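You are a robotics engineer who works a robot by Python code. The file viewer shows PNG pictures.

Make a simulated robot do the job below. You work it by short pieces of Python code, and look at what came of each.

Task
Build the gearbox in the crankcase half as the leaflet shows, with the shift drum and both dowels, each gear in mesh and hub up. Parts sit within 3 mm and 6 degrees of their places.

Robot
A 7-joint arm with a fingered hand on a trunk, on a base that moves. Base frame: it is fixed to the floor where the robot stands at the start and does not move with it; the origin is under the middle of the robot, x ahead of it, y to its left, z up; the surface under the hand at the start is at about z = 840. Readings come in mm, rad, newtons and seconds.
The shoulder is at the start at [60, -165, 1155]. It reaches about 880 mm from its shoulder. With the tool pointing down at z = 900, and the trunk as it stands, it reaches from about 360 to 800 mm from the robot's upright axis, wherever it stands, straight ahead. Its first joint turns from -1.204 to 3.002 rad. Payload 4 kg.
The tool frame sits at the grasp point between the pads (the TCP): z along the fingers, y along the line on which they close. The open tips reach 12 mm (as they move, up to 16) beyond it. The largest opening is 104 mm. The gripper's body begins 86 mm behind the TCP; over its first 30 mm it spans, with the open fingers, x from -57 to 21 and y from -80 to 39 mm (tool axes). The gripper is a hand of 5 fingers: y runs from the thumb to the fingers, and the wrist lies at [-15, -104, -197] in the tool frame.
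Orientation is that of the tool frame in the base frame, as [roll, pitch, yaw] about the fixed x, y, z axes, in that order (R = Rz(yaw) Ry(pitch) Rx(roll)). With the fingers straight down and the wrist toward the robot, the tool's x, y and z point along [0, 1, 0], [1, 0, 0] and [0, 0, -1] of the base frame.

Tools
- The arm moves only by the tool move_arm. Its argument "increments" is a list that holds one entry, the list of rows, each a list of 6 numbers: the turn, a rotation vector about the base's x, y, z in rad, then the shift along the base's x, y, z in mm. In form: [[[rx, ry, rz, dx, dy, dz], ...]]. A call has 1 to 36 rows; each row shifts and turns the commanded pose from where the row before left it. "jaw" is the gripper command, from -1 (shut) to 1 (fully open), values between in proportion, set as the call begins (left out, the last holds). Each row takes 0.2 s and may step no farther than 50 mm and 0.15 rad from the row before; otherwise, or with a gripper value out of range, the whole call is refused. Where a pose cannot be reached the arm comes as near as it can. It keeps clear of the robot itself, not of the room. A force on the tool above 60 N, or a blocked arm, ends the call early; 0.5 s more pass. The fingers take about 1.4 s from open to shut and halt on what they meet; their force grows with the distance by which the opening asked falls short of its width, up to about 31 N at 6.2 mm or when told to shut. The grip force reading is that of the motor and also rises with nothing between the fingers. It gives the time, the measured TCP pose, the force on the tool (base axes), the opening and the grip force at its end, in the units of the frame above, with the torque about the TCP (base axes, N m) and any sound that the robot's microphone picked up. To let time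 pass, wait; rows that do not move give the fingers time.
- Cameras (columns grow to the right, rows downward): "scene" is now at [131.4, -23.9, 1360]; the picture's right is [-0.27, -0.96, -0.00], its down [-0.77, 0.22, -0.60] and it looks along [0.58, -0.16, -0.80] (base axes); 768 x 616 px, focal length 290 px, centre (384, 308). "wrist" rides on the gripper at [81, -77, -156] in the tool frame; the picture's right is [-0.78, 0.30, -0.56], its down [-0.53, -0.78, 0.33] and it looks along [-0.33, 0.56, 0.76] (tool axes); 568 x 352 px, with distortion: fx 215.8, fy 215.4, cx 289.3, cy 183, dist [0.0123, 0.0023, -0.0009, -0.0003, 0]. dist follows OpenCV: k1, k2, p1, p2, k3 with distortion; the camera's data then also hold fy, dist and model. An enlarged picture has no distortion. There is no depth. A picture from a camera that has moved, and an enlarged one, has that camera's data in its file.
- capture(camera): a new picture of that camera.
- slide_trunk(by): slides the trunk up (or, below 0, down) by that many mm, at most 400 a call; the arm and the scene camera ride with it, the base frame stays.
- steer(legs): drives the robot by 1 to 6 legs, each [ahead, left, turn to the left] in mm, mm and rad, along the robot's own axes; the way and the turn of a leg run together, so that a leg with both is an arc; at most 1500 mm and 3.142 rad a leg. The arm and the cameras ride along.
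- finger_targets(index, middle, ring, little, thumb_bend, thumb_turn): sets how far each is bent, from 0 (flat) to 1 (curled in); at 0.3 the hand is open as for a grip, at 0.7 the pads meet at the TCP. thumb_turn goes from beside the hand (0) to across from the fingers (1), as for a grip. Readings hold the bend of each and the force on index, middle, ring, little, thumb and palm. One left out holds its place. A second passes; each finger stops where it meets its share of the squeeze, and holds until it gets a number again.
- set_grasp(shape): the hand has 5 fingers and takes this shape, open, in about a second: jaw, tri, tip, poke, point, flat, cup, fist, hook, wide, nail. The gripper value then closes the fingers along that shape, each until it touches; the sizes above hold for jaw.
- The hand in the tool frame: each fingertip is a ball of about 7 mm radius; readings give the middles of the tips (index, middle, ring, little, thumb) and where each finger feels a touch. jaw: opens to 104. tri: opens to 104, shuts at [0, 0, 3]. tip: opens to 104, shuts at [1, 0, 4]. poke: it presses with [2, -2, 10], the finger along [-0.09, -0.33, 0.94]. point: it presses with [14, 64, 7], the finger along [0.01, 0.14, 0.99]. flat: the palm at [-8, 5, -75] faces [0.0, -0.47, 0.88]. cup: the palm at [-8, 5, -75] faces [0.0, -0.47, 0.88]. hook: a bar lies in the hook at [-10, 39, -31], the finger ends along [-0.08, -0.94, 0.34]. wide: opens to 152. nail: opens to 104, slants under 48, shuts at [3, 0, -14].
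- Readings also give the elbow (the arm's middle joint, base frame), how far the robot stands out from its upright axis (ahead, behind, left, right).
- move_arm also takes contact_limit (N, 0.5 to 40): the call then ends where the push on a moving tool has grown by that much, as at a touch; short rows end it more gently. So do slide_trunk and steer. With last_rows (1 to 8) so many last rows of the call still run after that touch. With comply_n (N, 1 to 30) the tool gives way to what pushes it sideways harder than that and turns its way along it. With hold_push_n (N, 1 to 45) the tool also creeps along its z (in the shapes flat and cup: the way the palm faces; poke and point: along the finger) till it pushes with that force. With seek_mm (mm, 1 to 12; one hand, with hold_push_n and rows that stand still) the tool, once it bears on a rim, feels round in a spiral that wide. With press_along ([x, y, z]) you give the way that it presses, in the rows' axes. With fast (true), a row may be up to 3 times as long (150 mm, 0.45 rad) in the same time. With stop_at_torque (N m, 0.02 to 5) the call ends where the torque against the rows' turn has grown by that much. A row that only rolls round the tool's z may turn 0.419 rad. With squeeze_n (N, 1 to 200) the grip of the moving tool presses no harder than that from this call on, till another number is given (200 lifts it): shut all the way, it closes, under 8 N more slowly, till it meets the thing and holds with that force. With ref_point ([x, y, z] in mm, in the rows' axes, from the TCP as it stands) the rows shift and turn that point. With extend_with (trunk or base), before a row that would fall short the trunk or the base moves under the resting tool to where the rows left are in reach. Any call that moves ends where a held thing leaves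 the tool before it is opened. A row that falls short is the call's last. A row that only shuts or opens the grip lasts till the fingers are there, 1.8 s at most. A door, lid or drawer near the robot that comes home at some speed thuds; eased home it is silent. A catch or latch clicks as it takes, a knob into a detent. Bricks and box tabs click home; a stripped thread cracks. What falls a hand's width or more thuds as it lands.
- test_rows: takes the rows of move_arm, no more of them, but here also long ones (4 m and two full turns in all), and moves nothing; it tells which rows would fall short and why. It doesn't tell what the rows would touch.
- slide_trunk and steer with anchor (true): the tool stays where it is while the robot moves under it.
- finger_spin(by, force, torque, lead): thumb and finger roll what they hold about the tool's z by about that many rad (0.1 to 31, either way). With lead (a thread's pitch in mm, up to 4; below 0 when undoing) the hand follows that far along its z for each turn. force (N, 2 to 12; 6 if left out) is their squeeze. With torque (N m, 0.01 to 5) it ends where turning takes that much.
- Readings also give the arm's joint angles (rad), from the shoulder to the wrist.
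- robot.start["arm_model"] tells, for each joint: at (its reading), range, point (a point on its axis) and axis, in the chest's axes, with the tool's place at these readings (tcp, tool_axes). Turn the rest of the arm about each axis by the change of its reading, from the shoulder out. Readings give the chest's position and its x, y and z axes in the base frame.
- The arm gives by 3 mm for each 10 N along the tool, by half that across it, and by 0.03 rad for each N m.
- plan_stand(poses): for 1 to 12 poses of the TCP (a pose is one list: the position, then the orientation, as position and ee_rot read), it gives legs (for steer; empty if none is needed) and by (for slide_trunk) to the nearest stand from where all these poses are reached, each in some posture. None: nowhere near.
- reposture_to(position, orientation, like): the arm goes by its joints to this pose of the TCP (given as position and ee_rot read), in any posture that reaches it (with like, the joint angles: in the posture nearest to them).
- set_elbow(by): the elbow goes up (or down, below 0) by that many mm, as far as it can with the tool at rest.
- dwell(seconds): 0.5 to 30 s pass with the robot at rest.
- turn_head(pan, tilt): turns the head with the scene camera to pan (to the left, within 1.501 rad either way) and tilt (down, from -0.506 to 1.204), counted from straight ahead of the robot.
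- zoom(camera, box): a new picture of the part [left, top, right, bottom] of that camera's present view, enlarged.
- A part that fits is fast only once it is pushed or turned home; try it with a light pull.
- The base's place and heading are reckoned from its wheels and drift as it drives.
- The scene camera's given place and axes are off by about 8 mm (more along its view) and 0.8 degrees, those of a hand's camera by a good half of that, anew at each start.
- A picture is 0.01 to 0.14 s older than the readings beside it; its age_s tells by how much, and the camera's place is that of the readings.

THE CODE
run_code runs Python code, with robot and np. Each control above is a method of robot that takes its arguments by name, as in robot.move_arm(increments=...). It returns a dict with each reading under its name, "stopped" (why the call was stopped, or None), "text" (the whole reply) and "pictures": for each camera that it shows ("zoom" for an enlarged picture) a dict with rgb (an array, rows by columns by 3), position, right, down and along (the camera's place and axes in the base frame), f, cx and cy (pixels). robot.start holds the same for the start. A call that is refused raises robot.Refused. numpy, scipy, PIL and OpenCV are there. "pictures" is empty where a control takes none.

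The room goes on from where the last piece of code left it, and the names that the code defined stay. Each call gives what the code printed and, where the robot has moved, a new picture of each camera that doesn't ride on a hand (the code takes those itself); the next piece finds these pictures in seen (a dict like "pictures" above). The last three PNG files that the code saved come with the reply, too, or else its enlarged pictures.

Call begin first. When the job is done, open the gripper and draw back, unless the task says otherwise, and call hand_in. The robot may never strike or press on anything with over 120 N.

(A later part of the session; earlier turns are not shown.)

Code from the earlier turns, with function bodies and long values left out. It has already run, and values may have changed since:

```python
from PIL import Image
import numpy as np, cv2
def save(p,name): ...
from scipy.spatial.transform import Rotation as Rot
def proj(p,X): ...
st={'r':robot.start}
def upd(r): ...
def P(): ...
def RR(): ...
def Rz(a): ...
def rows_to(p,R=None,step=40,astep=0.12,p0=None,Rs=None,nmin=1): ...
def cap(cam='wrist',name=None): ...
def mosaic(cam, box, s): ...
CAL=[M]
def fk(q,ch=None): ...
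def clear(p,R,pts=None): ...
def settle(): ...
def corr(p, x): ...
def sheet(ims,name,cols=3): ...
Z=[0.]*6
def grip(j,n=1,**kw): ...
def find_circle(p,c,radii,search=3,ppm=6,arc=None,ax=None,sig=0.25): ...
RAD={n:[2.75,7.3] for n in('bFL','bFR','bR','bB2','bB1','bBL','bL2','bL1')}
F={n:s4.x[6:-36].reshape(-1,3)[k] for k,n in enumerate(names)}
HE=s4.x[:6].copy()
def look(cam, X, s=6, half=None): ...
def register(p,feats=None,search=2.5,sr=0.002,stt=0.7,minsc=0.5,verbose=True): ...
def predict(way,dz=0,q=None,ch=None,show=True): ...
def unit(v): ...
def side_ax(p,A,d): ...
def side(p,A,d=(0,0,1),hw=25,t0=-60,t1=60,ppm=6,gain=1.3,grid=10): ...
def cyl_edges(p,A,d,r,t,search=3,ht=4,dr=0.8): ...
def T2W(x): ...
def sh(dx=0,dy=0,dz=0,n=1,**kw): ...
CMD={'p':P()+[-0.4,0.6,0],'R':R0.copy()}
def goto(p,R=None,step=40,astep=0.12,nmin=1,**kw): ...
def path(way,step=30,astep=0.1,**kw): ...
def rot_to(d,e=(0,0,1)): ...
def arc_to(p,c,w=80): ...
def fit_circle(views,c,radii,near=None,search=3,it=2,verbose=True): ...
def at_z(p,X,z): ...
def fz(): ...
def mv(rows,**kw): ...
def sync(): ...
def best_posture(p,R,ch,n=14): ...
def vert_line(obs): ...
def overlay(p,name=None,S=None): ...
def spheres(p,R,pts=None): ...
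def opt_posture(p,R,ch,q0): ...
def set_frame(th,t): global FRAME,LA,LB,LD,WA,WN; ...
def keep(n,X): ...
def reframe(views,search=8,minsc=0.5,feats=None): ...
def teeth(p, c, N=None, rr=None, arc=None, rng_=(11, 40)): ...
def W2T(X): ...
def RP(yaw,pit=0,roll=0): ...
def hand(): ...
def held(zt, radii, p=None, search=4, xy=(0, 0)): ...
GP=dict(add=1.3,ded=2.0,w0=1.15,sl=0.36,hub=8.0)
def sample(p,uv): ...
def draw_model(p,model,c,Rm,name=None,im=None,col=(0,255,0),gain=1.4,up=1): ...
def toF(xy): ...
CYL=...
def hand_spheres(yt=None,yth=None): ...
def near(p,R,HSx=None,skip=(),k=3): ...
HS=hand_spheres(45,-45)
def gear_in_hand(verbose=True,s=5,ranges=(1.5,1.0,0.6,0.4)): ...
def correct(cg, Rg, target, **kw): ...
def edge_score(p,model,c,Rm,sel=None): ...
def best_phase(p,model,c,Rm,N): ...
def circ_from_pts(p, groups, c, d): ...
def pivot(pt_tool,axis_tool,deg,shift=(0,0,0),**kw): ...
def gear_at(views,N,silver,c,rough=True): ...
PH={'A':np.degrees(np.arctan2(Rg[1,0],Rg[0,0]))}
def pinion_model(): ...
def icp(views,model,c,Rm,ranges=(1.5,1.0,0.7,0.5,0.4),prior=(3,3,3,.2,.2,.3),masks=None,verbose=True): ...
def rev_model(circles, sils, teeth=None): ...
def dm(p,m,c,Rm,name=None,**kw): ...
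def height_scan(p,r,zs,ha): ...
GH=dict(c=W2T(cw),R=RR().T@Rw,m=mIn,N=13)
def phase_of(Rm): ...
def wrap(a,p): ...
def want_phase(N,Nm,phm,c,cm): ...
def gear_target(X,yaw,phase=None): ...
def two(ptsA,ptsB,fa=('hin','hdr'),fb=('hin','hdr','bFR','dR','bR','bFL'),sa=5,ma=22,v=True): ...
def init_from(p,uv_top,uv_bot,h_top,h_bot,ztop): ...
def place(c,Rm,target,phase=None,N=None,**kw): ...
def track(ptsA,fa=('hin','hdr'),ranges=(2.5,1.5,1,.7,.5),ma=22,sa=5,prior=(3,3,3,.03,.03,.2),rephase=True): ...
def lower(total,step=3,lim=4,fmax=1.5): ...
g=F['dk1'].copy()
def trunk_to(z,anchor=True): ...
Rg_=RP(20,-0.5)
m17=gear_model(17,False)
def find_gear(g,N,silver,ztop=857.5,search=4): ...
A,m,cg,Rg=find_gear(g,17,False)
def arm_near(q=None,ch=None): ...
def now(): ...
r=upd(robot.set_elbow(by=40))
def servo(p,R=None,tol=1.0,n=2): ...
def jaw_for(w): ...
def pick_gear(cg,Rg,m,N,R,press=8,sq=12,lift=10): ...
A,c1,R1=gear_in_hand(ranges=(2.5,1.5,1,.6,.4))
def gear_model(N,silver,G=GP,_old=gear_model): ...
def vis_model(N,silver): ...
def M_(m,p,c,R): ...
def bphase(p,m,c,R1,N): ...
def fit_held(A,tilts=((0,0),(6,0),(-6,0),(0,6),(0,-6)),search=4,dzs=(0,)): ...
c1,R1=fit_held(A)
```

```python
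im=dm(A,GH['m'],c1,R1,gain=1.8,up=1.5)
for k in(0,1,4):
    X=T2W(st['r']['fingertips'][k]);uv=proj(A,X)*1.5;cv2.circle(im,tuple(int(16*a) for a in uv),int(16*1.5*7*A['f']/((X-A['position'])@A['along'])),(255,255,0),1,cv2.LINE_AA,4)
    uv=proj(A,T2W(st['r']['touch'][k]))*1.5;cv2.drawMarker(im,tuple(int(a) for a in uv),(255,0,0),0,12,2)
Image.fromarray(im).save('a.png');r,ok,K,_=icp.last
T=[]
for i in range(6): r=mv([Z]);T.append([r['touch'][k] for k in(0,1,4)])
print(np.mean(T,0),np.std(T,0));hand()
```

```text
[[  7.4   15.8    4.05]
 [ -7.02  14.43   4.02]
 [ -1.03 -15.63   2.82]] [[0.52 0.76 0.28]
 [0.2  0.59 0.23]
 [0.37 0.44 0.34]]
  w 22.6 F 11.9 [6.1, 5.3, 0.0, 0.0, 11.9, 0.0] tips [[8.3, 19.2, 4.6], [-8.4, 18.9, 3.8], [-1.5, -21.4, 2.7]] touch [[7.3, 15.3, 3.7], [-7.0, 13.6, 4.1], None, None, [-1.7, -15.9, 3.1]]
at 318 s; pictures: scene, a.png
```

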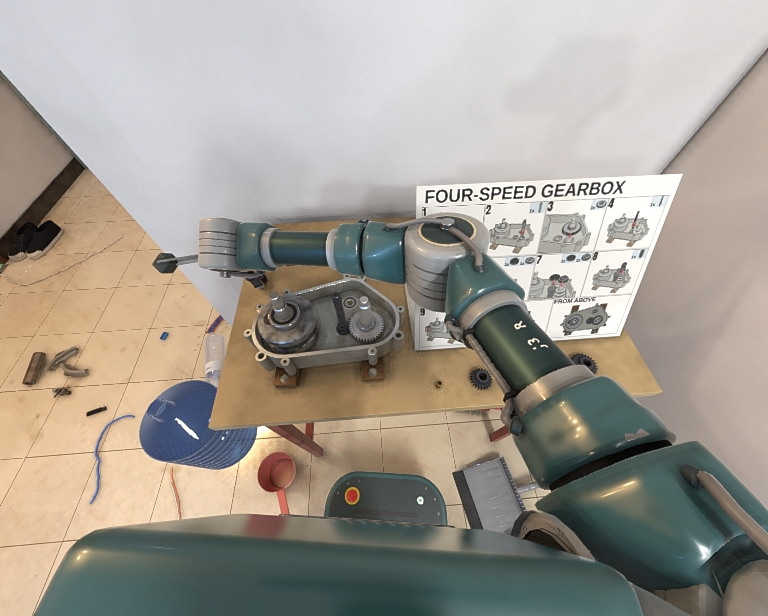

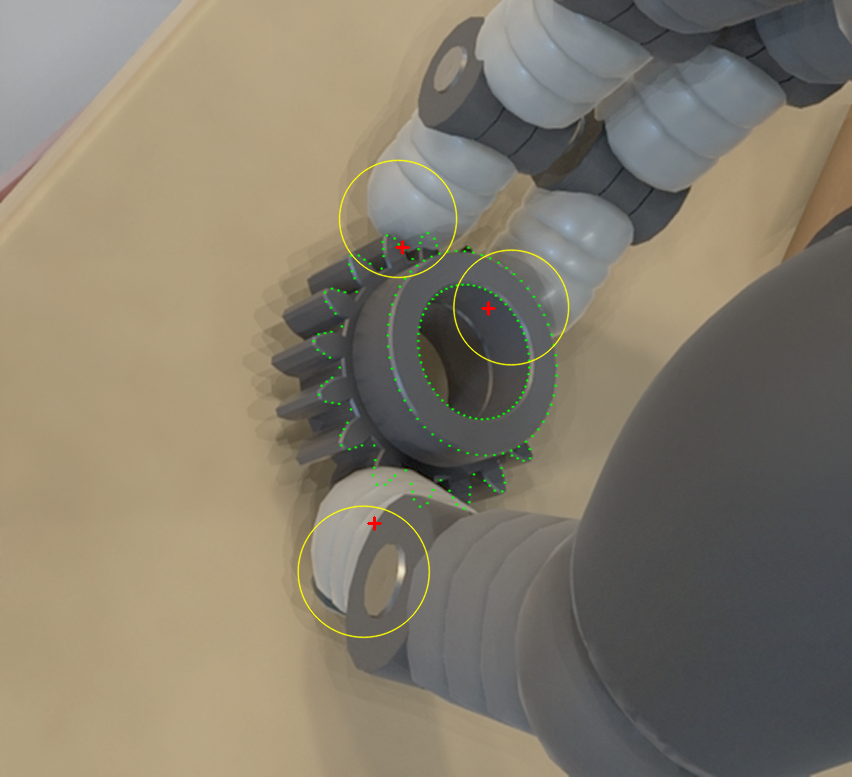

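```python
print('then',(A['position']-A['tcp'])@A['R']-HE[3:6])
for q in CAL: print((q['position']-q['tcp'])@q['R'])
for i in range(3):
    settle();p=cap('wrist');print(P(),(p['position']-P())@RR())
print(robot.capture(camera='wrist').keys())
A=look('wrist',[T2W([0,0,0])],5,52);c1,R1=fit_held(A)
im=dm(A,GH['m'],c1,R1,gain=1.8,up=1.5)
for k in(0,1,4):
    X=T2W(st['r']['fingertips'][k]);uv=proj(A,X)*1.5;cv2.circle(im,tuple(int(16*a) for a in uv),int(16*1.5*7*A['f']/((X-A['position'])@A['along'])),(255,255,0),1,cv2.LINE_AA,4)
Image.fromarray(im).save('a.png')
```

```text
then [  80.14  -75.21 -156.81]
[  81.77  -76.62 -156.39]
[  82.17  -78.   -157.87]
[  80.98  -76.73 -157.52]
[  80.59  -79.56 -157.23]
[  79.95  -76.76 -156.73]
[  81.13  -76.95 -156.23]
[  82.04  -77.66 -157.33]
[537.6 245.3 862.4] [  80.01  -75.15 -156.8 ]
[537.6 245.3 862.4] [  80.01  -75.15 -156.8 ]
[537.6 245.3 862.5] [  80.01  -75.15 -156.7 ]
dict_keys(['stopped', 'text', 'taken', 'pictures'])
in hand [-1.29  3.84  3.27] tilt(tool) [1.3 0.8] | world [541.68 245.4  859.27] [-0.3  1.3] score 0.74 inl 0.75
at 319 s; pictures: scene, a.png
```

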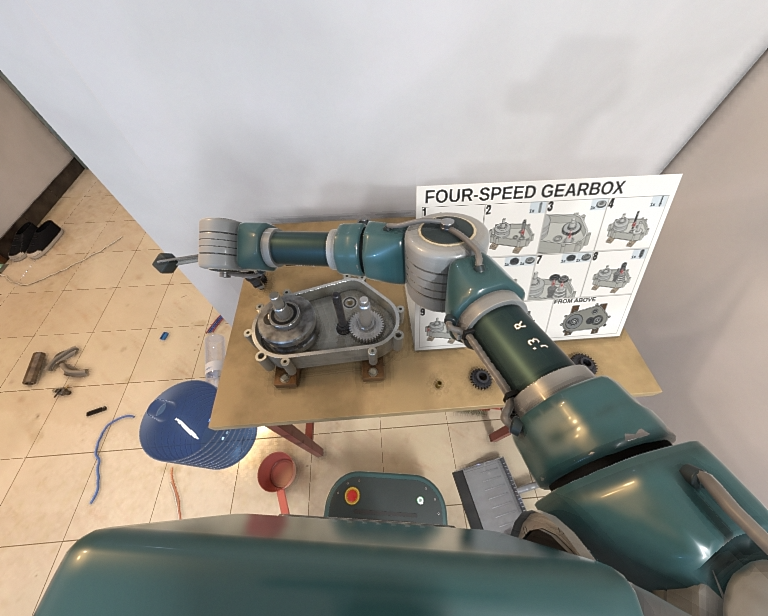

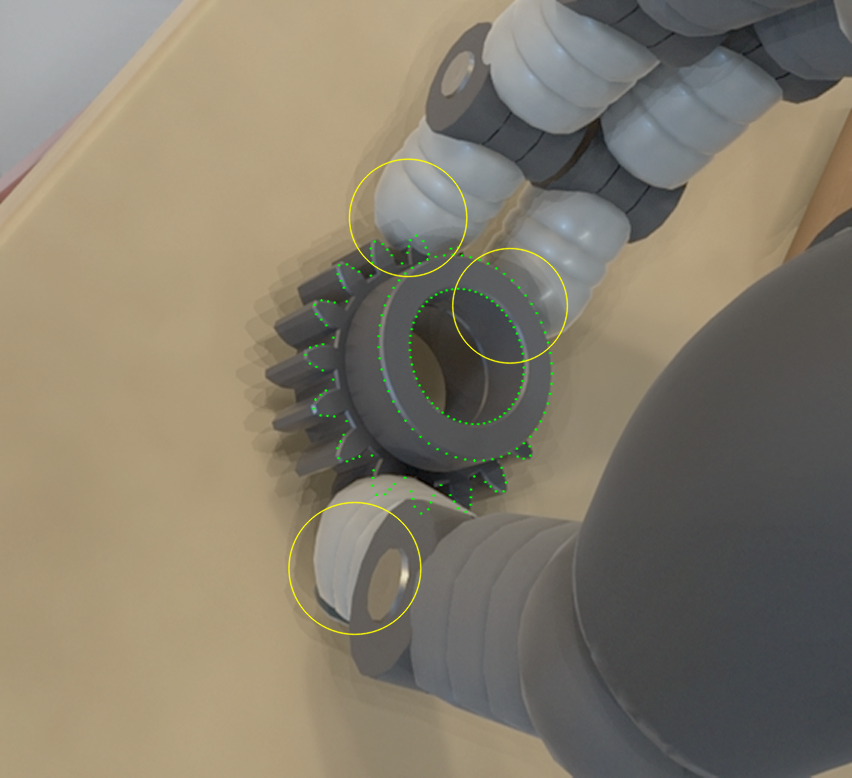

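```python
def camC(p):
    C=np.stack([p['right'],p['down'],p['along']],1);U,_,Vt=np.linalg.svd(C);return U@Vt
Ps=[];Rs_=[]
for q in CAL: Ps.append((q['position']-q['tcp'])@q['R']);Rs_.append(q['R'].T@camC(q))
def Praw(): return np.array(st['r']['position'],float)
def Rraw(): return Rot.from_euler('xyz',st['r']['ee_rot']).as_matrix()
log=[]
for d in [(0,0,5),(0,0,5),(0,0,5),(1,0,0),(1,0,0),(0,1,0),(0,1,0),(-2,-2,0),(0,0,10),(0,0,10),(0,0,10),(0,0,10)]:
    sh(*d);mv([Z]);p=cap('wrist');Rs_.append(Rraw().T@camC(p));Ps.append((p['position']-Praw())@Rraw());log.append((d,p['position'],camC(p),Praw()))
CAMR=Rot.from_matrix(Rs_).mean().as_matrix();CAMP=np.mean(Ps,0);print(CAMP,np.std(Ps,0),np.std([Rot.from_matrix(r_@CAMR.T).as_rotvec() for r_ in Rs_],0)*1000)
cum=np.zeros(3)
for d,pp,C,pr in log:
    cum+=d;R=C@CAMR.T;print(d,pp-R@CAMP-cum,pr-cum,Rot.from_matrix(R@(log[0][2]@CAMR.T).T).as_rotvec()*1000)
```

```text
[  81.14  -77.22 -156.65] [0.92 0.79 0.66] [1.13 1.01 1.4 ]
(0, 0, 5) [539.05 244.95 861.75] [539.1 245.6 862.4] [0. 0. 0.]
(0, 0, 5) [538.47 244.73 861.23] [537.7 246.3 862.1] [ 0.97 -2.26 -0.66]
(0, 0, 5) [537.73 245.13 862.11] [538.1 245.3 861.7] [-0.87 -1.11 -1.85]
(1, 0, 0) [538.1 246.7 862.1] [539.2 245.6 862.6] [ 1.48 -1.24 -0.84]
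(1, 0, 0) [538.84 245.64 861.34] [538.9 245.3 860.9] [ 0.09 -0.95  0.71]
(0, 1, 0) [539.34 244.8  862.19] [539.  245.3 862. ] [ 1.63 -2.2   0.97]
(0, 1, 0) [539.53 244.05 862.5 ] [539.2 244.5 862.3] [ 1.49 -2.22  0.68]
(-2, -2, 0) [538.49 246.05 862.27] [537.8 244.9 863.1] [-0.02 -1.17 -0.94]
(0, 0, 10) [538.17 246.27 861.92] [538.1 246.1 861.6] [ 0.54 -0.98 -0.67]
(0, 0, 10) [540.1  244.59 860.33] [538.2 245.1 861.9] [ 0.9  -1.25  1.  ]
(0, 0, 10) [539.69 244.9  862.82] [539.1 244.5 862.9] [ 0.1  -2.67  0.36]
(0, 0, 10) [537.92 246.03 862.37] [539.3 245.1 862.3] [-0.71  1.16 -3.05]
at 330 s; pictures: scene
```

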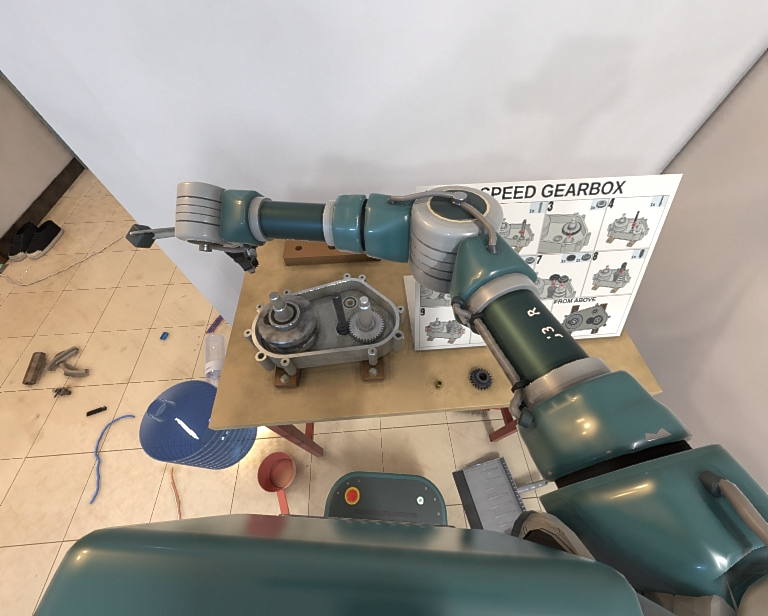

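```python
MP=CAMP+HE[3:6];MR=Rot.from_rotvec(HE[:3]).as_matrix()@CAMR
def tool_of(p):
    R=camC(p)@MR.T;return p['position']-R@MP,R
def set_tool(p,t,R):
    q=dict(p);C=R@MR;q.update(position=t+R@MP,right=C[:,0],down=C[:,1],along=C[:,2]);return q
EST={}
def P(): return EST['p'].copy() if EST.get('r') is st['r'] else Praw()
def RR(): return EST['R'].copy() if EST.get('r') is st['r'] else Rraw()
def adopt(p):
    t,R=tool_of(p);EST.update(p=t,R=R,r=st['r']);return p
def wm(box,s):
    p=corr(mosaic('wrist',box,s),HE);t,R=tool_of(p)
    t=(t+Praw())/2;R=Rot.from_matrix([R,Rraw()]).mean().as_matrix();return adopt(set_tool(p,t,R))
def rel(p,R,step=5,astep=0.08,nmin=1,**kw):
    # move by the difference between the present estimate and (p,R)
    return mv(rows_to(p,R,step,astep,P(),RR(),nmin),**kw)
def place(c,Rm,target,phase=None,N=None,level=True,**kw):
    Q=rot_to(Rm[:,2]) if level else np.eye(3)
    if phase is not None: Q=Rz(wrap(phase-phase_of(Q@Rm),360/N))@Q
    return rel(np.array(target)+Q@(P()-c),Q@RR(),**kw)
A=look('wrist',[T2W([0,0,0])],5,45);c1,R1=fit_held(A);hand()
si=F['sin'];p,R=gear_target([si[0],si[1],1022],8);print(p)
for z in(940,935,930,925): print(z,near(*gear_target([si[0],si[1],z],8),hand_spheres(25,-27)))
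sync();way=[(P()*[1,1,0]+[0,0,1060],RR()),([480,110,1065],R),(p+[0,0,35],R),(p,R)];predict(way+[gear_target([si[0],si[1],930],8)]);
```

```text
in hand [-0.19  2.06  3.48] tilt(tool) [-0.8  1.2] | world [540.65 246.1  913.88] [ 0.9 -0.5] score 0.7 inl 0.68
  w 24.8 F 11.6 [6.8, 5.1, 0.0, 0.0, 12.6, 0.0] tips [[8.5, 19.7, 3.0], [-9.5, 17.6, 4.6], [-1.7, -20.0, 3.4]] touch [[8.5, 15.5, 3.0], [-8.6, 14.3, 4.5], None, None, [-0.8, -15.0, 3.1]]
[ 404.61   31.98 1025.43]
940 [(2.4, 15, 'out'), (8.9, 15, 'in'), (24.8, 8, 'rim')]
935 [(-1.4, 14, 'out'), (8.9, 15, 'in'), (21.9, 8, 'rim')]
930 [(-4.0, 16, 'out'), (8.0, 19, 'in'), (19.6, 8, 'rim')]
925 [(-9.0, 16, 'out'), (5.5, 19, 'in'), (18.0, 8, 'rim')]
  to [ 538.62  245.57 1060.  ] err 0.0 q [ 1.66 -0.27 -1.41  1.2  -2.13  1.44 -2.01] elbow [ 396. -117. 1206.] min clear leaf,wall [ 82. 155.]
  to [ 480  110 1065] err 0.0 q [ 1.66  0.07 -1.39  1.81 -2.11  1.73 -1.64] elbow [ 414. -231. 1208.] min clear leaf,wall [111. 168.]
  to [ 404.61   31.98 1060.43] err 0.0 q [ 1.64  0.25 -1.34  2.21 -2.03  1.87 -1.46] elbow [ 408. -292. 1203.] min clear leaf,wall [113. 249.]
  to [ 404.61   31.98 1025.43] err 0.0 q [ 1.59  0.26 -1.42  2.23 -2.12  1.84 -1.43] elbow [ 409. -294. 1183.] min clear leaf,wall [102. 317.]
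  to [404.61  31.98 933.43] err 0.0 q [ 1.45  0.27 -1.63  2.24 -2.37  1.74 -1.37] elbow [ 406. -298. 1131.] min clear leaf,wall [ 82. 317.]
at 330 s; pictures: 671_zoom.png, 672_zoom.png
```

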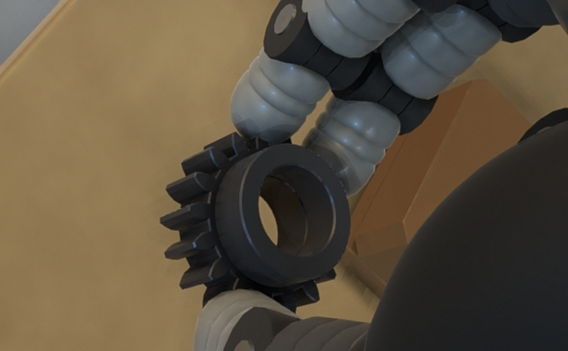

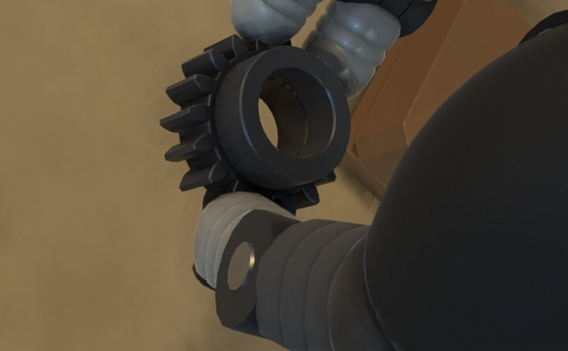

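```python
path(way,step=18,astep=0.06);mv([Z]);now();hand()
def gear_over(fa=('hdr','bB1','bB2','bBL'),extra=(),tilts=((0,0),),name='a.png',shaft=None):
    A=look('wrist',[T2W([0,0,0]),T2W([0,-20,0]),F['hdr'],F['hin']]+list(extra),5,30)
    Ar=adopt(register(A,fa,minsc=0.58,verbose=False));c,R1=fit_held(Ar,tilts=tilts)
    dm(Ar,GH['m'],c,R1,name,gain=1.6);return Ar,c,R1
Ar,c1,R1=gear_over(tilts=((0,0),(4,0),(-4,0)));print(c1-si,Ar['position']-look('wrist',[si],1)['position']);adopt(Ar)
for t in(-20,-35,-50,-65): X,n,rr,s=cyl_edges(Ar,si,[0,0,1],7.3,t,dr=0.3);print(t,(X-si)@n,rr,s)
```

```text
STOP/SHORT: stopped in row 1: the held thing left the tool; the commanded pose is now the measured one 1.7 0.008
q [1.728, 0.257, -1.531, 2.239, -2.049, 1.719, -1.346] elbow [404.0, -295.1, 1230.4] clear [106. 320.] [(195, 'in'), (207, 'cshaft')]
  w 2.8 F 0.0 [0.0, 0.0, 0.0, 0.0, 0.0, 0.1] tips [[8.9, 10.0, 4.0], [-9.5, 7.9, 4.0], [0.5, -7.1, 3.7]] touch [None, None, None, None, None]
in hand [-4.21 -0.47  3.28] tilt(tool) [-4.8  6.2] | world [ 403.18   26.79 1022.04] [ 5.6 -3.4] score 0.33 inl 0.24
[-3.58 -5.27 22.1 ] [-0.39 -0.46 -0.12]
-20 -0.24000000000000007 7.0 2.582663891626187
-35 -0.03999999999999013 7.32 1.3056100949120428
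-50 -0.07999999999998887 7.28 1.0432928189919304
-65 -0.07999999999998887 7.5600000000000005 2.881115687399376
at 337 s; pictures: scene, a.png
```

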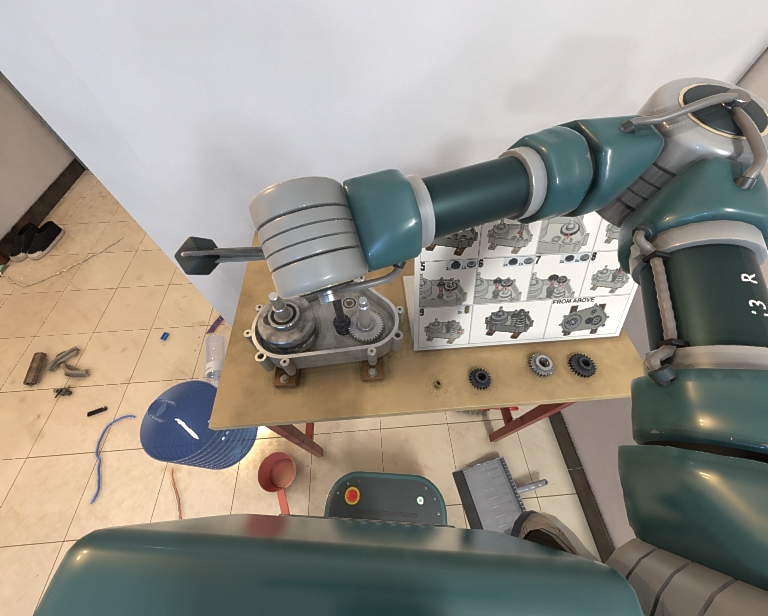

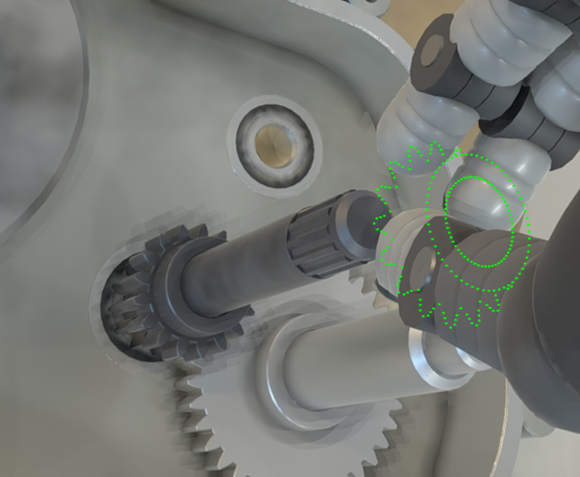

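```python
print(st['r']['text'])
sync();goto([430,60,1120],RP(8),jaw=0);goto([500,150,1150],RP(8));settle()
B=look('scene',[[230,280,840],[740,320,840],[300,-200,840],[700,-100,840]],3.5,5);save(B,'b.png')
A=wm([0,40,400,352],2.5);save(A,'a.png')
```

```text
time: 337.2
position: [403.1, 32.3, 1024.8]
ee_rot: [3.121, 0.009, 1.717]
ft_force: [-0.1, -0.6, 0.2]
mean force: [-0.29, -0.22, 0.19]
ft_torque: [0.03, -0.02, -0.02]
grip_width: 2.8
gripper_force: 0.0
shape: tri
bend: [0.68, 0.7, 0.95, 0.96, 0.69, 1.0]
finger forces: [0.0, 0.0, 0.0, 0.0, 0.0, 0.1]
fingertips: [[8.9, 10.0, 4.0], [-9.5, 7.9, 4.0], [-25.4, -7.1, -56.3], [-35.3, -8.3, -62.4], [0.5, -7.1, 3.7]]
joint angles: [1.728, 0.257, -1.531, 2.239, -2.049, 1.719, -1.346]
elbow: [404.0, -295.1, 1230.4]
joints allow a turn about the tool's z of: [5.585, -1.222]
trunk travel left (down, up): [-670.0, 240.0]
robot x, y, heading: [17.4, -66.5, -0.002]
stands out: [463.0, 240.0, 240.0, 298.0]
chest position: [17.9, -65.6, 1175.4]
chest axes: [[1.0, 0.0, -0.0024], [0.0, 1.0, 0.0011], [0.0024, -0.0011, 1.0]]
head pan, tilt: [0.051, 0.998]
stopped in row 1: the held thing left the tool; the commanded pose is now the measured one
at 340 s; pictures: scene, b.png, a.png
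```

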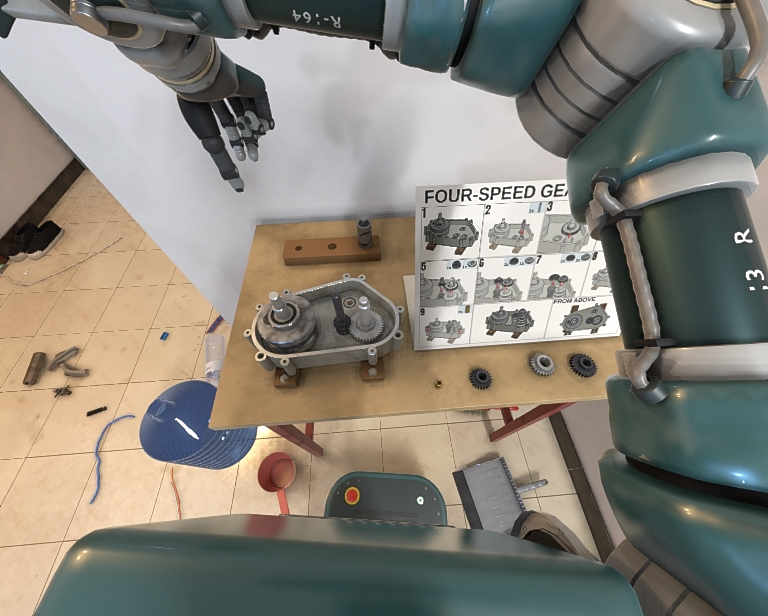

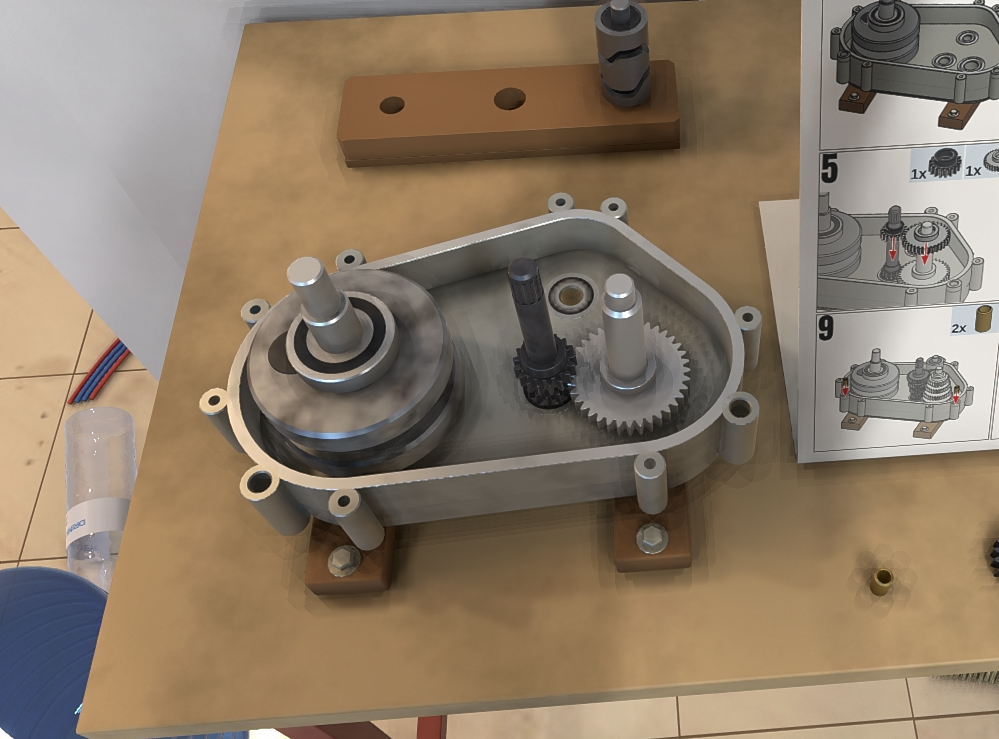

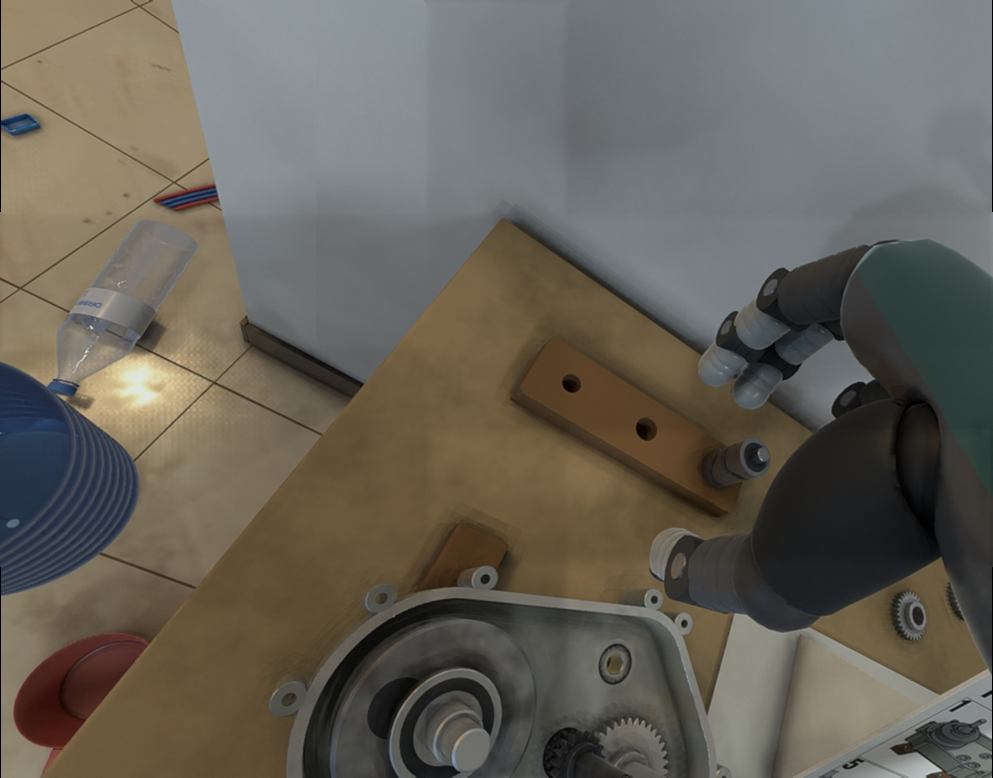

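```python
def inspect_pose():
    goto([455,60,1085],RP(10));settle()
def stack_views(v=False):
    pa=[hi_+[0,0,112] for hi_ in(F['hin'],F['hout'])]+[F['hin']+[0,25,0],F['hdr'],F['hout']+[-30,0,10],F['hout']+[0,-35,10]]
    A=look('wrist',pa,6,15);Ar=register(A,('hdr','bB1','bB2','bR'),minsc=0.55,verbose=v)
    B=look('scene',[F['hin']+[0,0,112],F['hin'],F['hdr'],F['bFR'],F['dR'],F['bFL']],6,12);Br=register(B,('hdr','bFR','dR','bR','bFL'),minsc=0.47,verbose=v);return Ar,Br
def seat(views,N,silver,c,dzs=np.arange(-3,3.1,1),prior=(1,1,3,.02,.02,.2)):
    m=vis_model(N,silver);out=[]
    for dz in dzs:
        cc=np.array(c,float)+[0,0,dz];ph=max(np.linspace(0,360/N,20,endpoint=False),key=lambda a:sum((lambda mm:edge_score(p,mm,cc,Rz(a),mm[2]==0))(m(p,cc,Rz(a))) for p in views))
        out.append((sum(edge_score(p,m(p,cc,Rz(ph)),cc,Rz(ph)) for p in views),cc,Rz(ph)))
    _,cc,R1=max(out,key=lambda o:o[0]);cg,Rg=icp(views,m,cc,R1,ranges=(.8,.6,.4),prior=prior);return m,cg,Rg
inspect_pose();Ar,Br=stack_views()
m,cg,Rg=seat([Ar,Br],17,False,F['hin']+[0,0,28]);print(cg-F['hin']);PH['dk1']=phase_of(Rg)
dm(Ar,m,cg,Rg,'a.png',gain=1.8,up=1.4);sheet([side(Br,F['hin'],(0,0,1),30,-25,70,8,1.8)],'b.png')
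```

```text
fit c [406.83  31.42 917.16] tilt deg [-0.  -0.2] phase 7.43 inl 236 / 457
[ 0.01 -0.38 27.76]
at 342 s; pictures: scene, a.png, b.png
```

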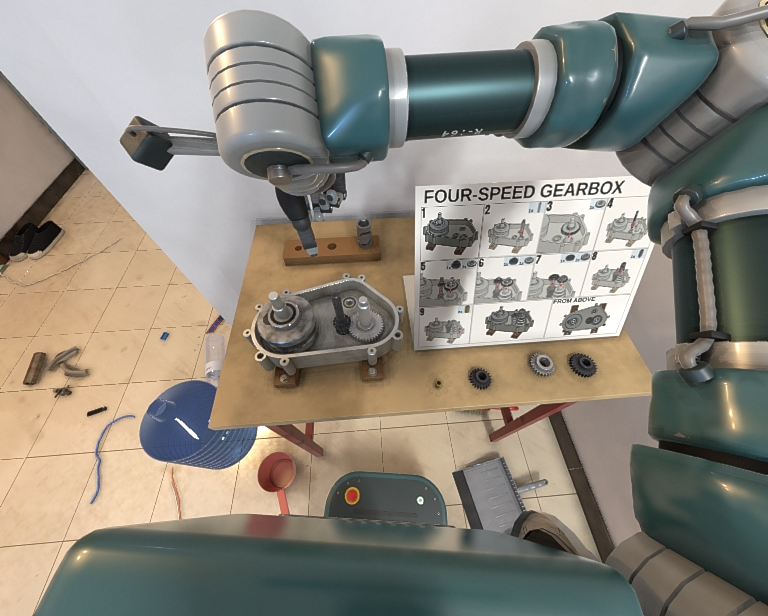

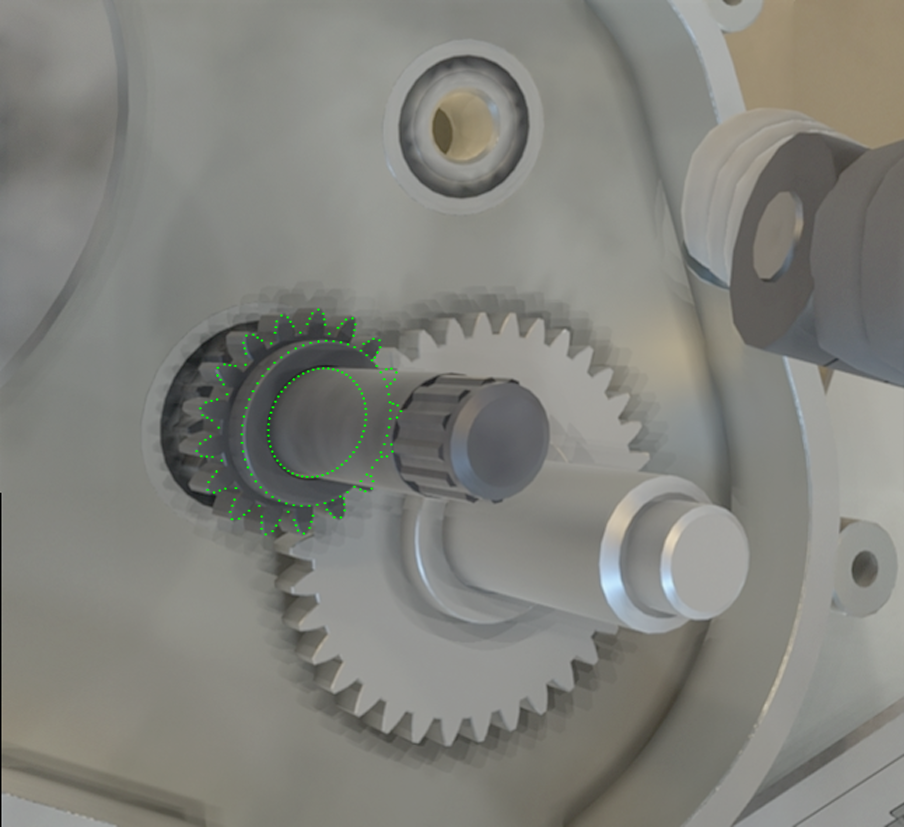

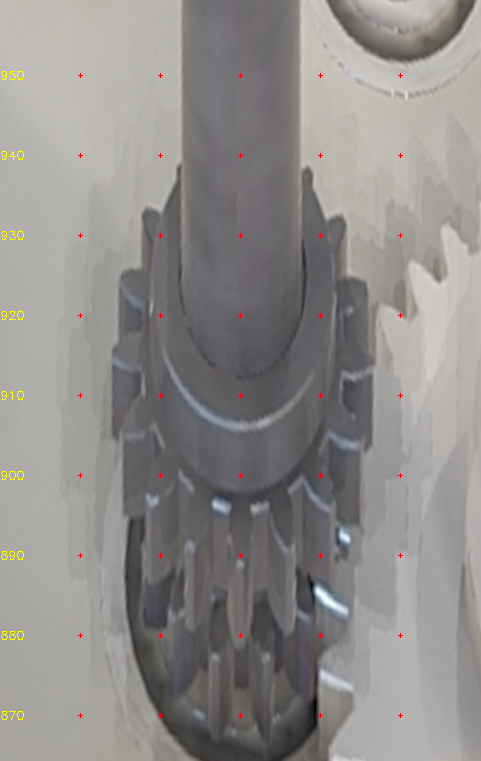

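```python
del CYL['dk1']
def to_front():
    sync();goto([420,40,1130],RP(-30),step=30)
    d=1395-st['r']['chest position'][2];r=upd(robot.slide_trunk(by=float(d)));sync()
    goto([410,20,1250],RP(-45));x,y,h=st['r']['robot x, y, heading']
    r=upd(robot.steer(legs=[[255-x,-66-y,-h]]));sync();print(r['stopped'],r['robot x, y, heading'],P());now()
    upd(robot.turn_head(pan=-0.2,tilt=1.15))
    B=look('scene',[F[n] for n in RAD],4,12);reframe([B],feats=[n for n in RAD if n not in('hin','hout','dL','bFL','bFR')])
to_front()
gC=F['farC'].copy();gB=F['farB'].copy();RC=RP(-58,-0.5);RB=RP(-87,-0.5)
predict([([690,-300,1230],RP(-60)),([gC[0],gC[1],1200],RC),([gC[0],gC[1],1000],RC),([gC[0],gC[1],851],RC),([gC[0],gC[1],880],RC),([gB[0],gB[1],880],RB),([gB[0],gB[1],865],RB)]);
```

```text
None [248.4, -61.6, 0.007] [ 648.1   23.9 1250.6]
q [2.114, 0.002, -1.824, 1.948, -1.456, 1.724, -0.534] elbow [605.1, -208.9, 1560.7] clear [197.  96.] [(410, 'out'), (415, 'in')]
frame [-0.79 -2.39 -0.46] n 7 res [0.2 0.2 0.3 0.1 0.1 0.4 0.2]
  to [ 690 -300 1230] err 0.0 q [ 2.24  0.95 -2.22  2.27 -1.83  1.69 -0.88] elbow [ 486. -493. 1514.] min clear leaf,wall [151.  69.]
  to [ 747.66 -398.02 1200.  ] err 0.0 q [ 2.21  1.12 -2.33  2.05 -2.04  1.51 -1.21] elbow [ 450. -526. 1477.] min clear leaf,wall [152.  28.]
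  to [ 747.66 -398.02 1000.  ] err 0.0 q [ 1.73  0.95 -2.43  1.87 -2.37  1.2  -0.84] elbow [ 521. -495. 1411.] min clear leaf,wall [88. 28.]
  to [ 747.66 -398.02  851.  ] err 0.0 q [ 1.34  0.73 -2.41  1.49 -2.5   1.   -0.64] elbow [ 564. -443. 1318.] min clear leaf,wall [34. 28.]
  to [ 747.66 -398.02  880.  ] err 0.0 q [ 1.41  0.78 -2.42  1.58 -2.48  1.04 -0.67] elbow [ 559. -455. 1339.] min clear leaf,wall [38. 28.]
  to [ 673.35 -304.77  880.  ] err 0.0 q [ 1.3   0.63 -2.25  1.7  -2.19  1.44 -0.21] elbow [ 583. -413. 1305.] min clear leaf,wall [40. 30.]
  to [ 673.35 -304.77  865.  ] err 0.0 q [ 1.27  0.61 -2.26  1.66 -2.2   1.41 -0.21] elbow [ 584. -407. 1295.] min clear leaf,wall [35. 43.]
at 352 s; pictures: scene, 715_zoom.png
```

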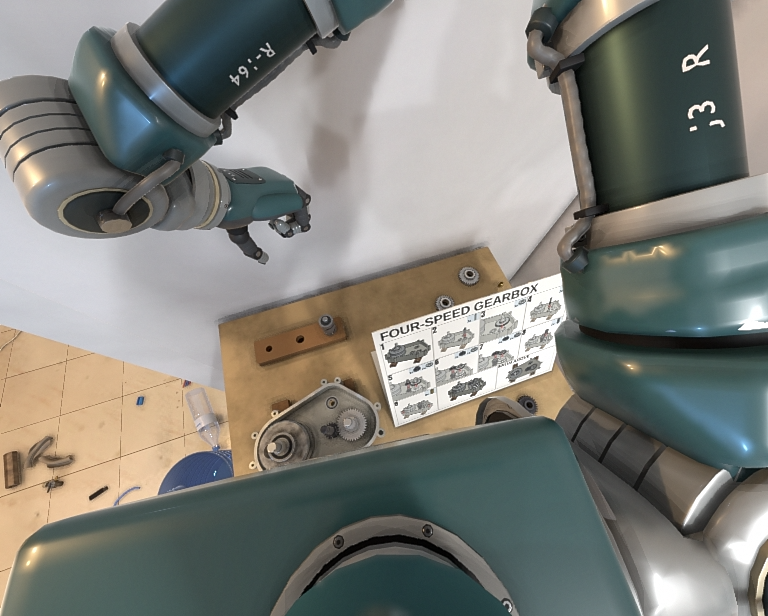

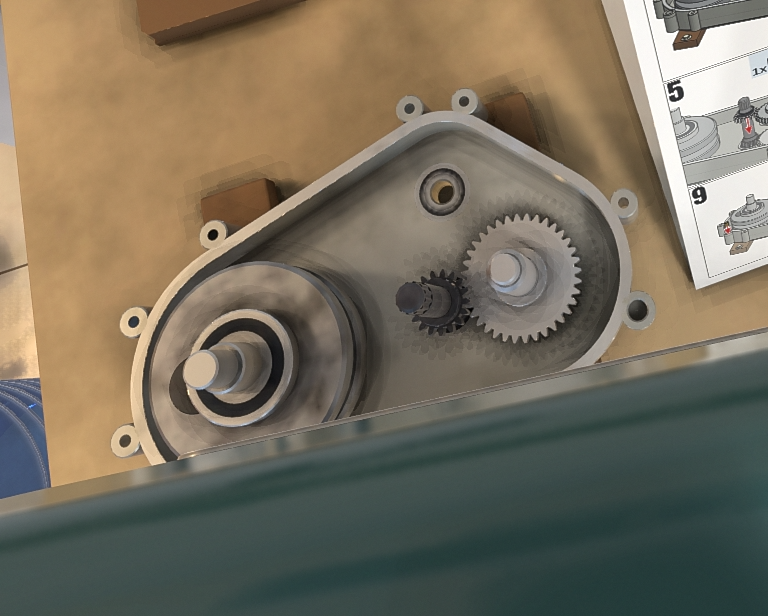

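```python
path([([690,-300,1230],RP(-60)),([gC[0],gC[1],1200],RC),([gC[0],gC[1],1020],RC)],jaw=0.4);now()
predict([([gC[0],gC[1],851],RC)])
goto([gC[0],gC[1],890],RC,step=15,contact_limit=6);mv([Z]);now()
A,m,cg,Rg=find_gear(gC,32,True,858.3);dm(A,m,cg,Rg,'a.png');print(W2T(cg));cC,RgC=cg,Rg
A,m,cB,RgB=find_gear(gB,28,True,858.3);dm(A,m,cB,RgB,'b.png');
```

```text
q [1.621, 1.054, -2.194, 1.925, -2.4, 1.346, -0.958] elbow [495.2, -512.7, 1389.8] clear [98. 32.] [(365, 'drum'), (407, 'out')]
  to [ 747.66 -398.02  851.  ] err 0.0 q [ 1.24  0.8  -2.23  1.5  -2.55  1.08 -0.74] elbow [ 544. -463. 1298.] min clear leaf,wall [24. 28.]
q [1.328, 0.871, -2.224, 1.641, -2.543, 1.155, -0.77] elbow [533.2, -474.9, 1322.6] clear [36. 32.] [(293, 'drum'), (355, 'out')]
  fit c [ 748.31 -399.95  849.42] tilt deg [-0.  -0.1] phase 5.84 inl 340 / 376
[ 0.47  2.24 40.55]
  fit c [ 676.24 -305.73  850.28] tilt deg [-0. -0.] phase 6.31 inl 19 / 344
at 363 s; pictures: scene, a.png, b.png
```

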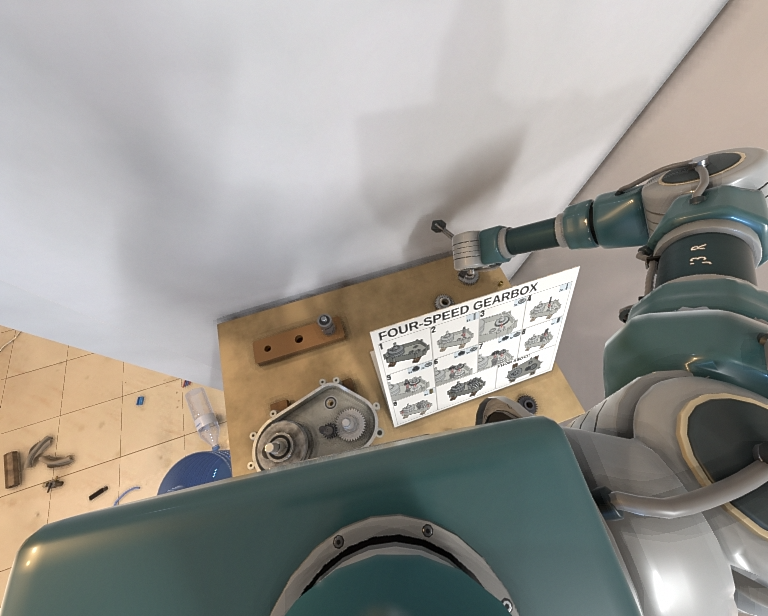

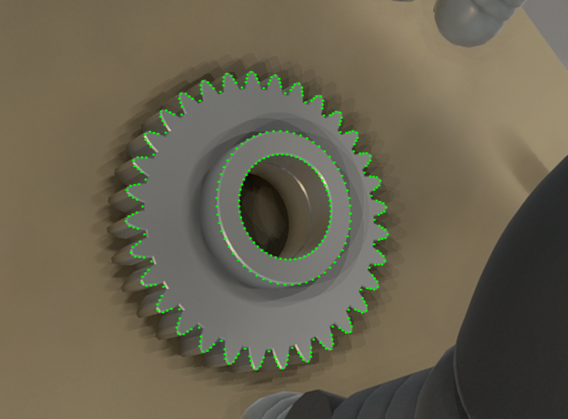

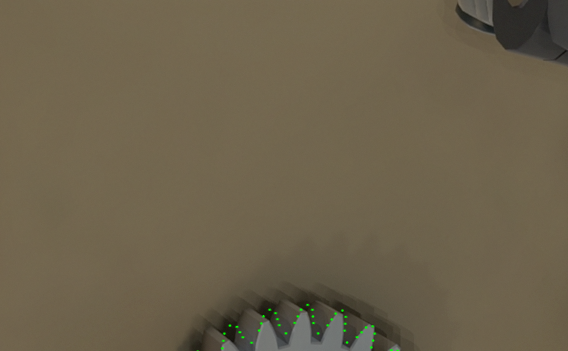

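```python
r=upd(robot.set_elbow(by=22));now()
def pick_low(cg,Rg,N,silver,R,sq=8):
    ro=N*1.75/2+1.3;off=R@[0,-(ro+5-np.sqrt((ro+5)**2-81))/2,0]
    tgt=np.r_[cg[:2]+off[:2],cg[2]+8]
    rel(tgt,R,step=8,contact_limit=4,jaw=jaw_for(2*ro+13))
    sh(0,0,-10,10,contact_limit=2);print('touch',P(),st['r']['ft_force'])
    grip(jaw_for(2*ro+3));grip(-1,squeeze_n=sq);mv([Z]);hand()
    GH.update(c=np.array([0,0.5,2.]),R=RR().T@Rg,m=vis_model(N,silver),N=N,silver=silver)
A,m,cC,RgC=find_gear(gC,32,True,858.0);print(W2T(cC))
gB2=gB+np.r_[(cC-gC)[:2],0]
pick_low(cC,RgC,32,True,RC);now();z0=P()[2]
sync();r=sh(0,0,27,4);print(st['r']['ft_force']);hand()
A=look('wrist',[T2W([0,0,0])],4,48);c1,R1=fit_held(A,tilts=((0,0),));dm(A,GH['m'],c1,R1,'a.png')
if not r['stopped'] and st['r']['gripper_force']>4:
    p=np.r_[gB2[:2],0]-RB@GH['c'];p[2]=z0+27;goto(p,RB,step=18,astep=0.08);now()
    r=sh(0,0,-12,8,contact_limit=2);print(P(),st['r']['ft_force']);hand();now()
    A=look('wrist',[T2W([0,0,0])],4,55);c1,R1=fit_held(A,tilts=((0,0),));dm(A,GH['m'],c1,R1,'b.png')
```

```text
q [1.457, 0.796, -2.431, 1.646, -2.484, 1.084, -0.66] elbow [556.1, -462.3, 1348.5] clear [43. 32.] [(293, 'drum'), (355, 'out')]
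  fit c [ 748.29 -399.91  849.58] tilt deg [-0.  -0.1] phase 5.85 inl 344 / 376
[ 0.52  2.18 40.72]
STOP/SHORT: stopped in row 8: the force on the tool changed by as much as was asked; the commanded pose now lies on the row's line, as far along as the tool got 5.5 0.006
touch [ 746.4 -398.9  852. ] [0.4, -0.2, 0.7]
  w 52.7 F 8.1 [4.0, 3.6, 0.0, 0.0, 7.6, 0.0] tips [[9.4, 32.6, 3.6], [-8.8, 33.5, 4.3], [0.4, -33.9, 3.0]] touch [[8.0, 29.1, 3.9], [-7.5, 29.1, 3.7], None, None, [0.1, -29.2, 2.5]]
q [1.269, 0.803, -2.26, 1.525, -2.55, 1.07, -0.717] elbow [542.1, -463.7, 1305.7] clear [25. 31.] [(282, 'drum'), (350, 'out')]
[0.6, -0.6, -1.9]
  w 52.7 F 8.2 [4.1, 3.4, 0.0, 0.1, 7.7, 0.0] tips [[9.4, 32.6, 3.6], [-8.8, 33.5, 4.3], [0.4, -33.9, 3.0]] touch [[8.3, 29.2, 3.8], [-7.3, 29.4, 4.6], None, None, [0.3, -29.1, 3.2]]
in hand [0.59 1.29 2.79] tilt(tool) [1.2 0.4] | world [ 748.33 -400.02  875.67] [0.9 0.4] score 0.75 inl 0.8
q [1.161, 0.693, -2.047, 1.696, -2.295, 1.543, -0.286] elbow [560.3, -427.8, 1280.4] clear [30. 43.] [(188, 'drum'), (261, 'out')]
STOP/SHORT: stopped in row 8: the force on the tool changed by as much as was asked; the commanded pose now lies on the row's line, as far along as the tool got 3.4 0.007
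[ 674.7 -305.   870.2] [0.1, -0.9, -0.3]
  w 52.6 F 8.0 [4.2, 3.8, 0.0, 0.0, 7.7, 0.0] tips [[9.4, 32.6, 3.6], [-8.8, 33.5, 4.3], [0.4, -33.9, 3.0]] touch [[7.9, 29.2, 4.0], [-6.4, 28.9, 3.9], None, None, [-0.7, -29.1, 3.6]]
q [1.143, 0.677, -2.051, 1.667, -2.302, 1.527, -0.286] elbow [558.9, -426.0, 1273.0] clear [27. 43.] [(182, 'drum'), (257, 'out')]
in hand [0.59 1.32 2.56] tilt(tool) [-0.   0.3] | world [ 676.12 -305.63  868.03] [ 0.  -0.2] score 0.76 inl 0.8
at 376 s; pictures: scene, a.png, b.png
```

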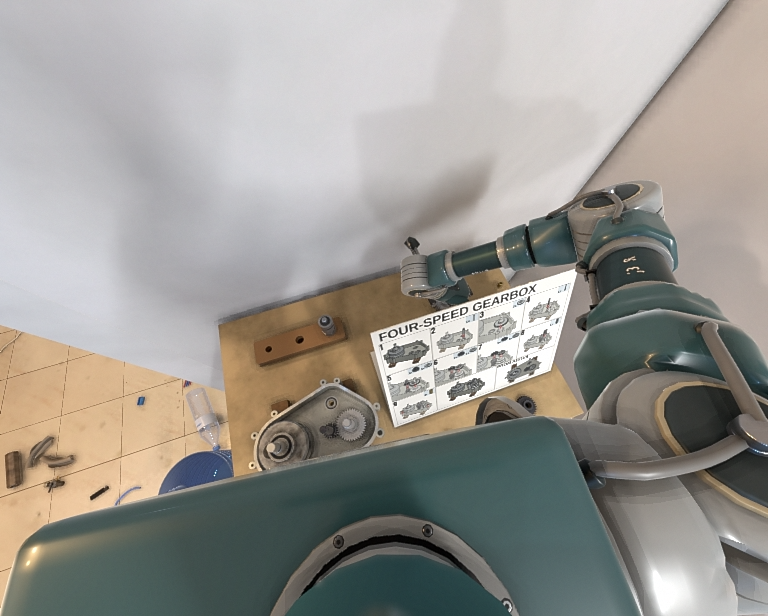

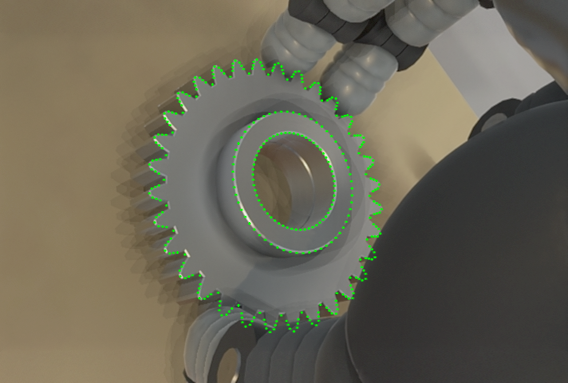

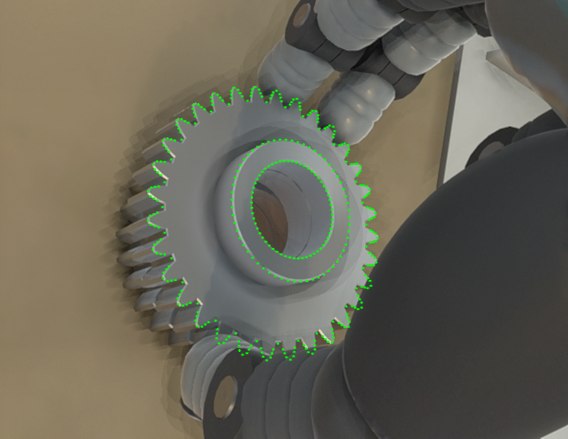

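```python
def regrip(c1,R1,sq=10,depth=-2.3):
    N=GH['N'];ro=N*1.75/2+1.3;t=W2T(c1);R=RR();off=(ro+5-np.sqrt((ro+5)**2-81))/2
    grip(jaw_for(2*ro+7));d=R@(t-[0,off,depth]);sh(*d,3);grip(jaw_for(2*ro+1));grip(-1,squeeze_n=sq);mv([Z]);print(st['r']['ft_force']);hand()
    GH['c']=np.array([0,off,depth])
regrip(c1,R1)
r=sh(0,0,12,3);print(fz());hand();now()
A=look('wrist',[T2W([0,0,0])],4,55);c1,R1=fit_held(A,tilts=((0,0),));dm(A,GH['m'],c1,R1,'a.png');
```

```text
[0.2, 0.6, 0.2]
  w 51.8 F 9.9 [5.0, 5.0, 0.0, 0.0, 10.3, 0.0] tips [[9.1, 33.2, 4.2], [-9.3, 33.4, 3.9], [0.1, -33.9, 3.7]] touch [[7.9, 29.6, 4.7], [-6.7, 28.9, 3.7], None, None, [-1.0, -29.0, 3.2]]
[ 0.   -0.09 -1.57]
  w 51.4 F 9.7 [6.0, 5.0, 0.0, 0.0, 10.6, 0.0] tips [[9.1, 33.2, 4.2], [-9.3, 33.4, 3.9], [0.1, -33.9, 3.7]] touch [[7.9, 29.2, 3.8], [-6.8, 29.6, 3.1], None, None, [1.3, -29.5, 2.1]]
q [1.155, 0.691, -2.047, 1.688, -2.297, 1.539, -0.29] elbow [558.8, -429.6, 1276.5] clear [29. 43.] [(187, 'drum'), (261, 'out')]
in hand [ 0.82  1.43 -2.16] tilt(tool) [0.  0.5] | world [ 676.75 -307.46  879.79] [ 0.1 -0.3] score 0.71 inl 0.74
at 383 s; pictures: scene, a.png
```

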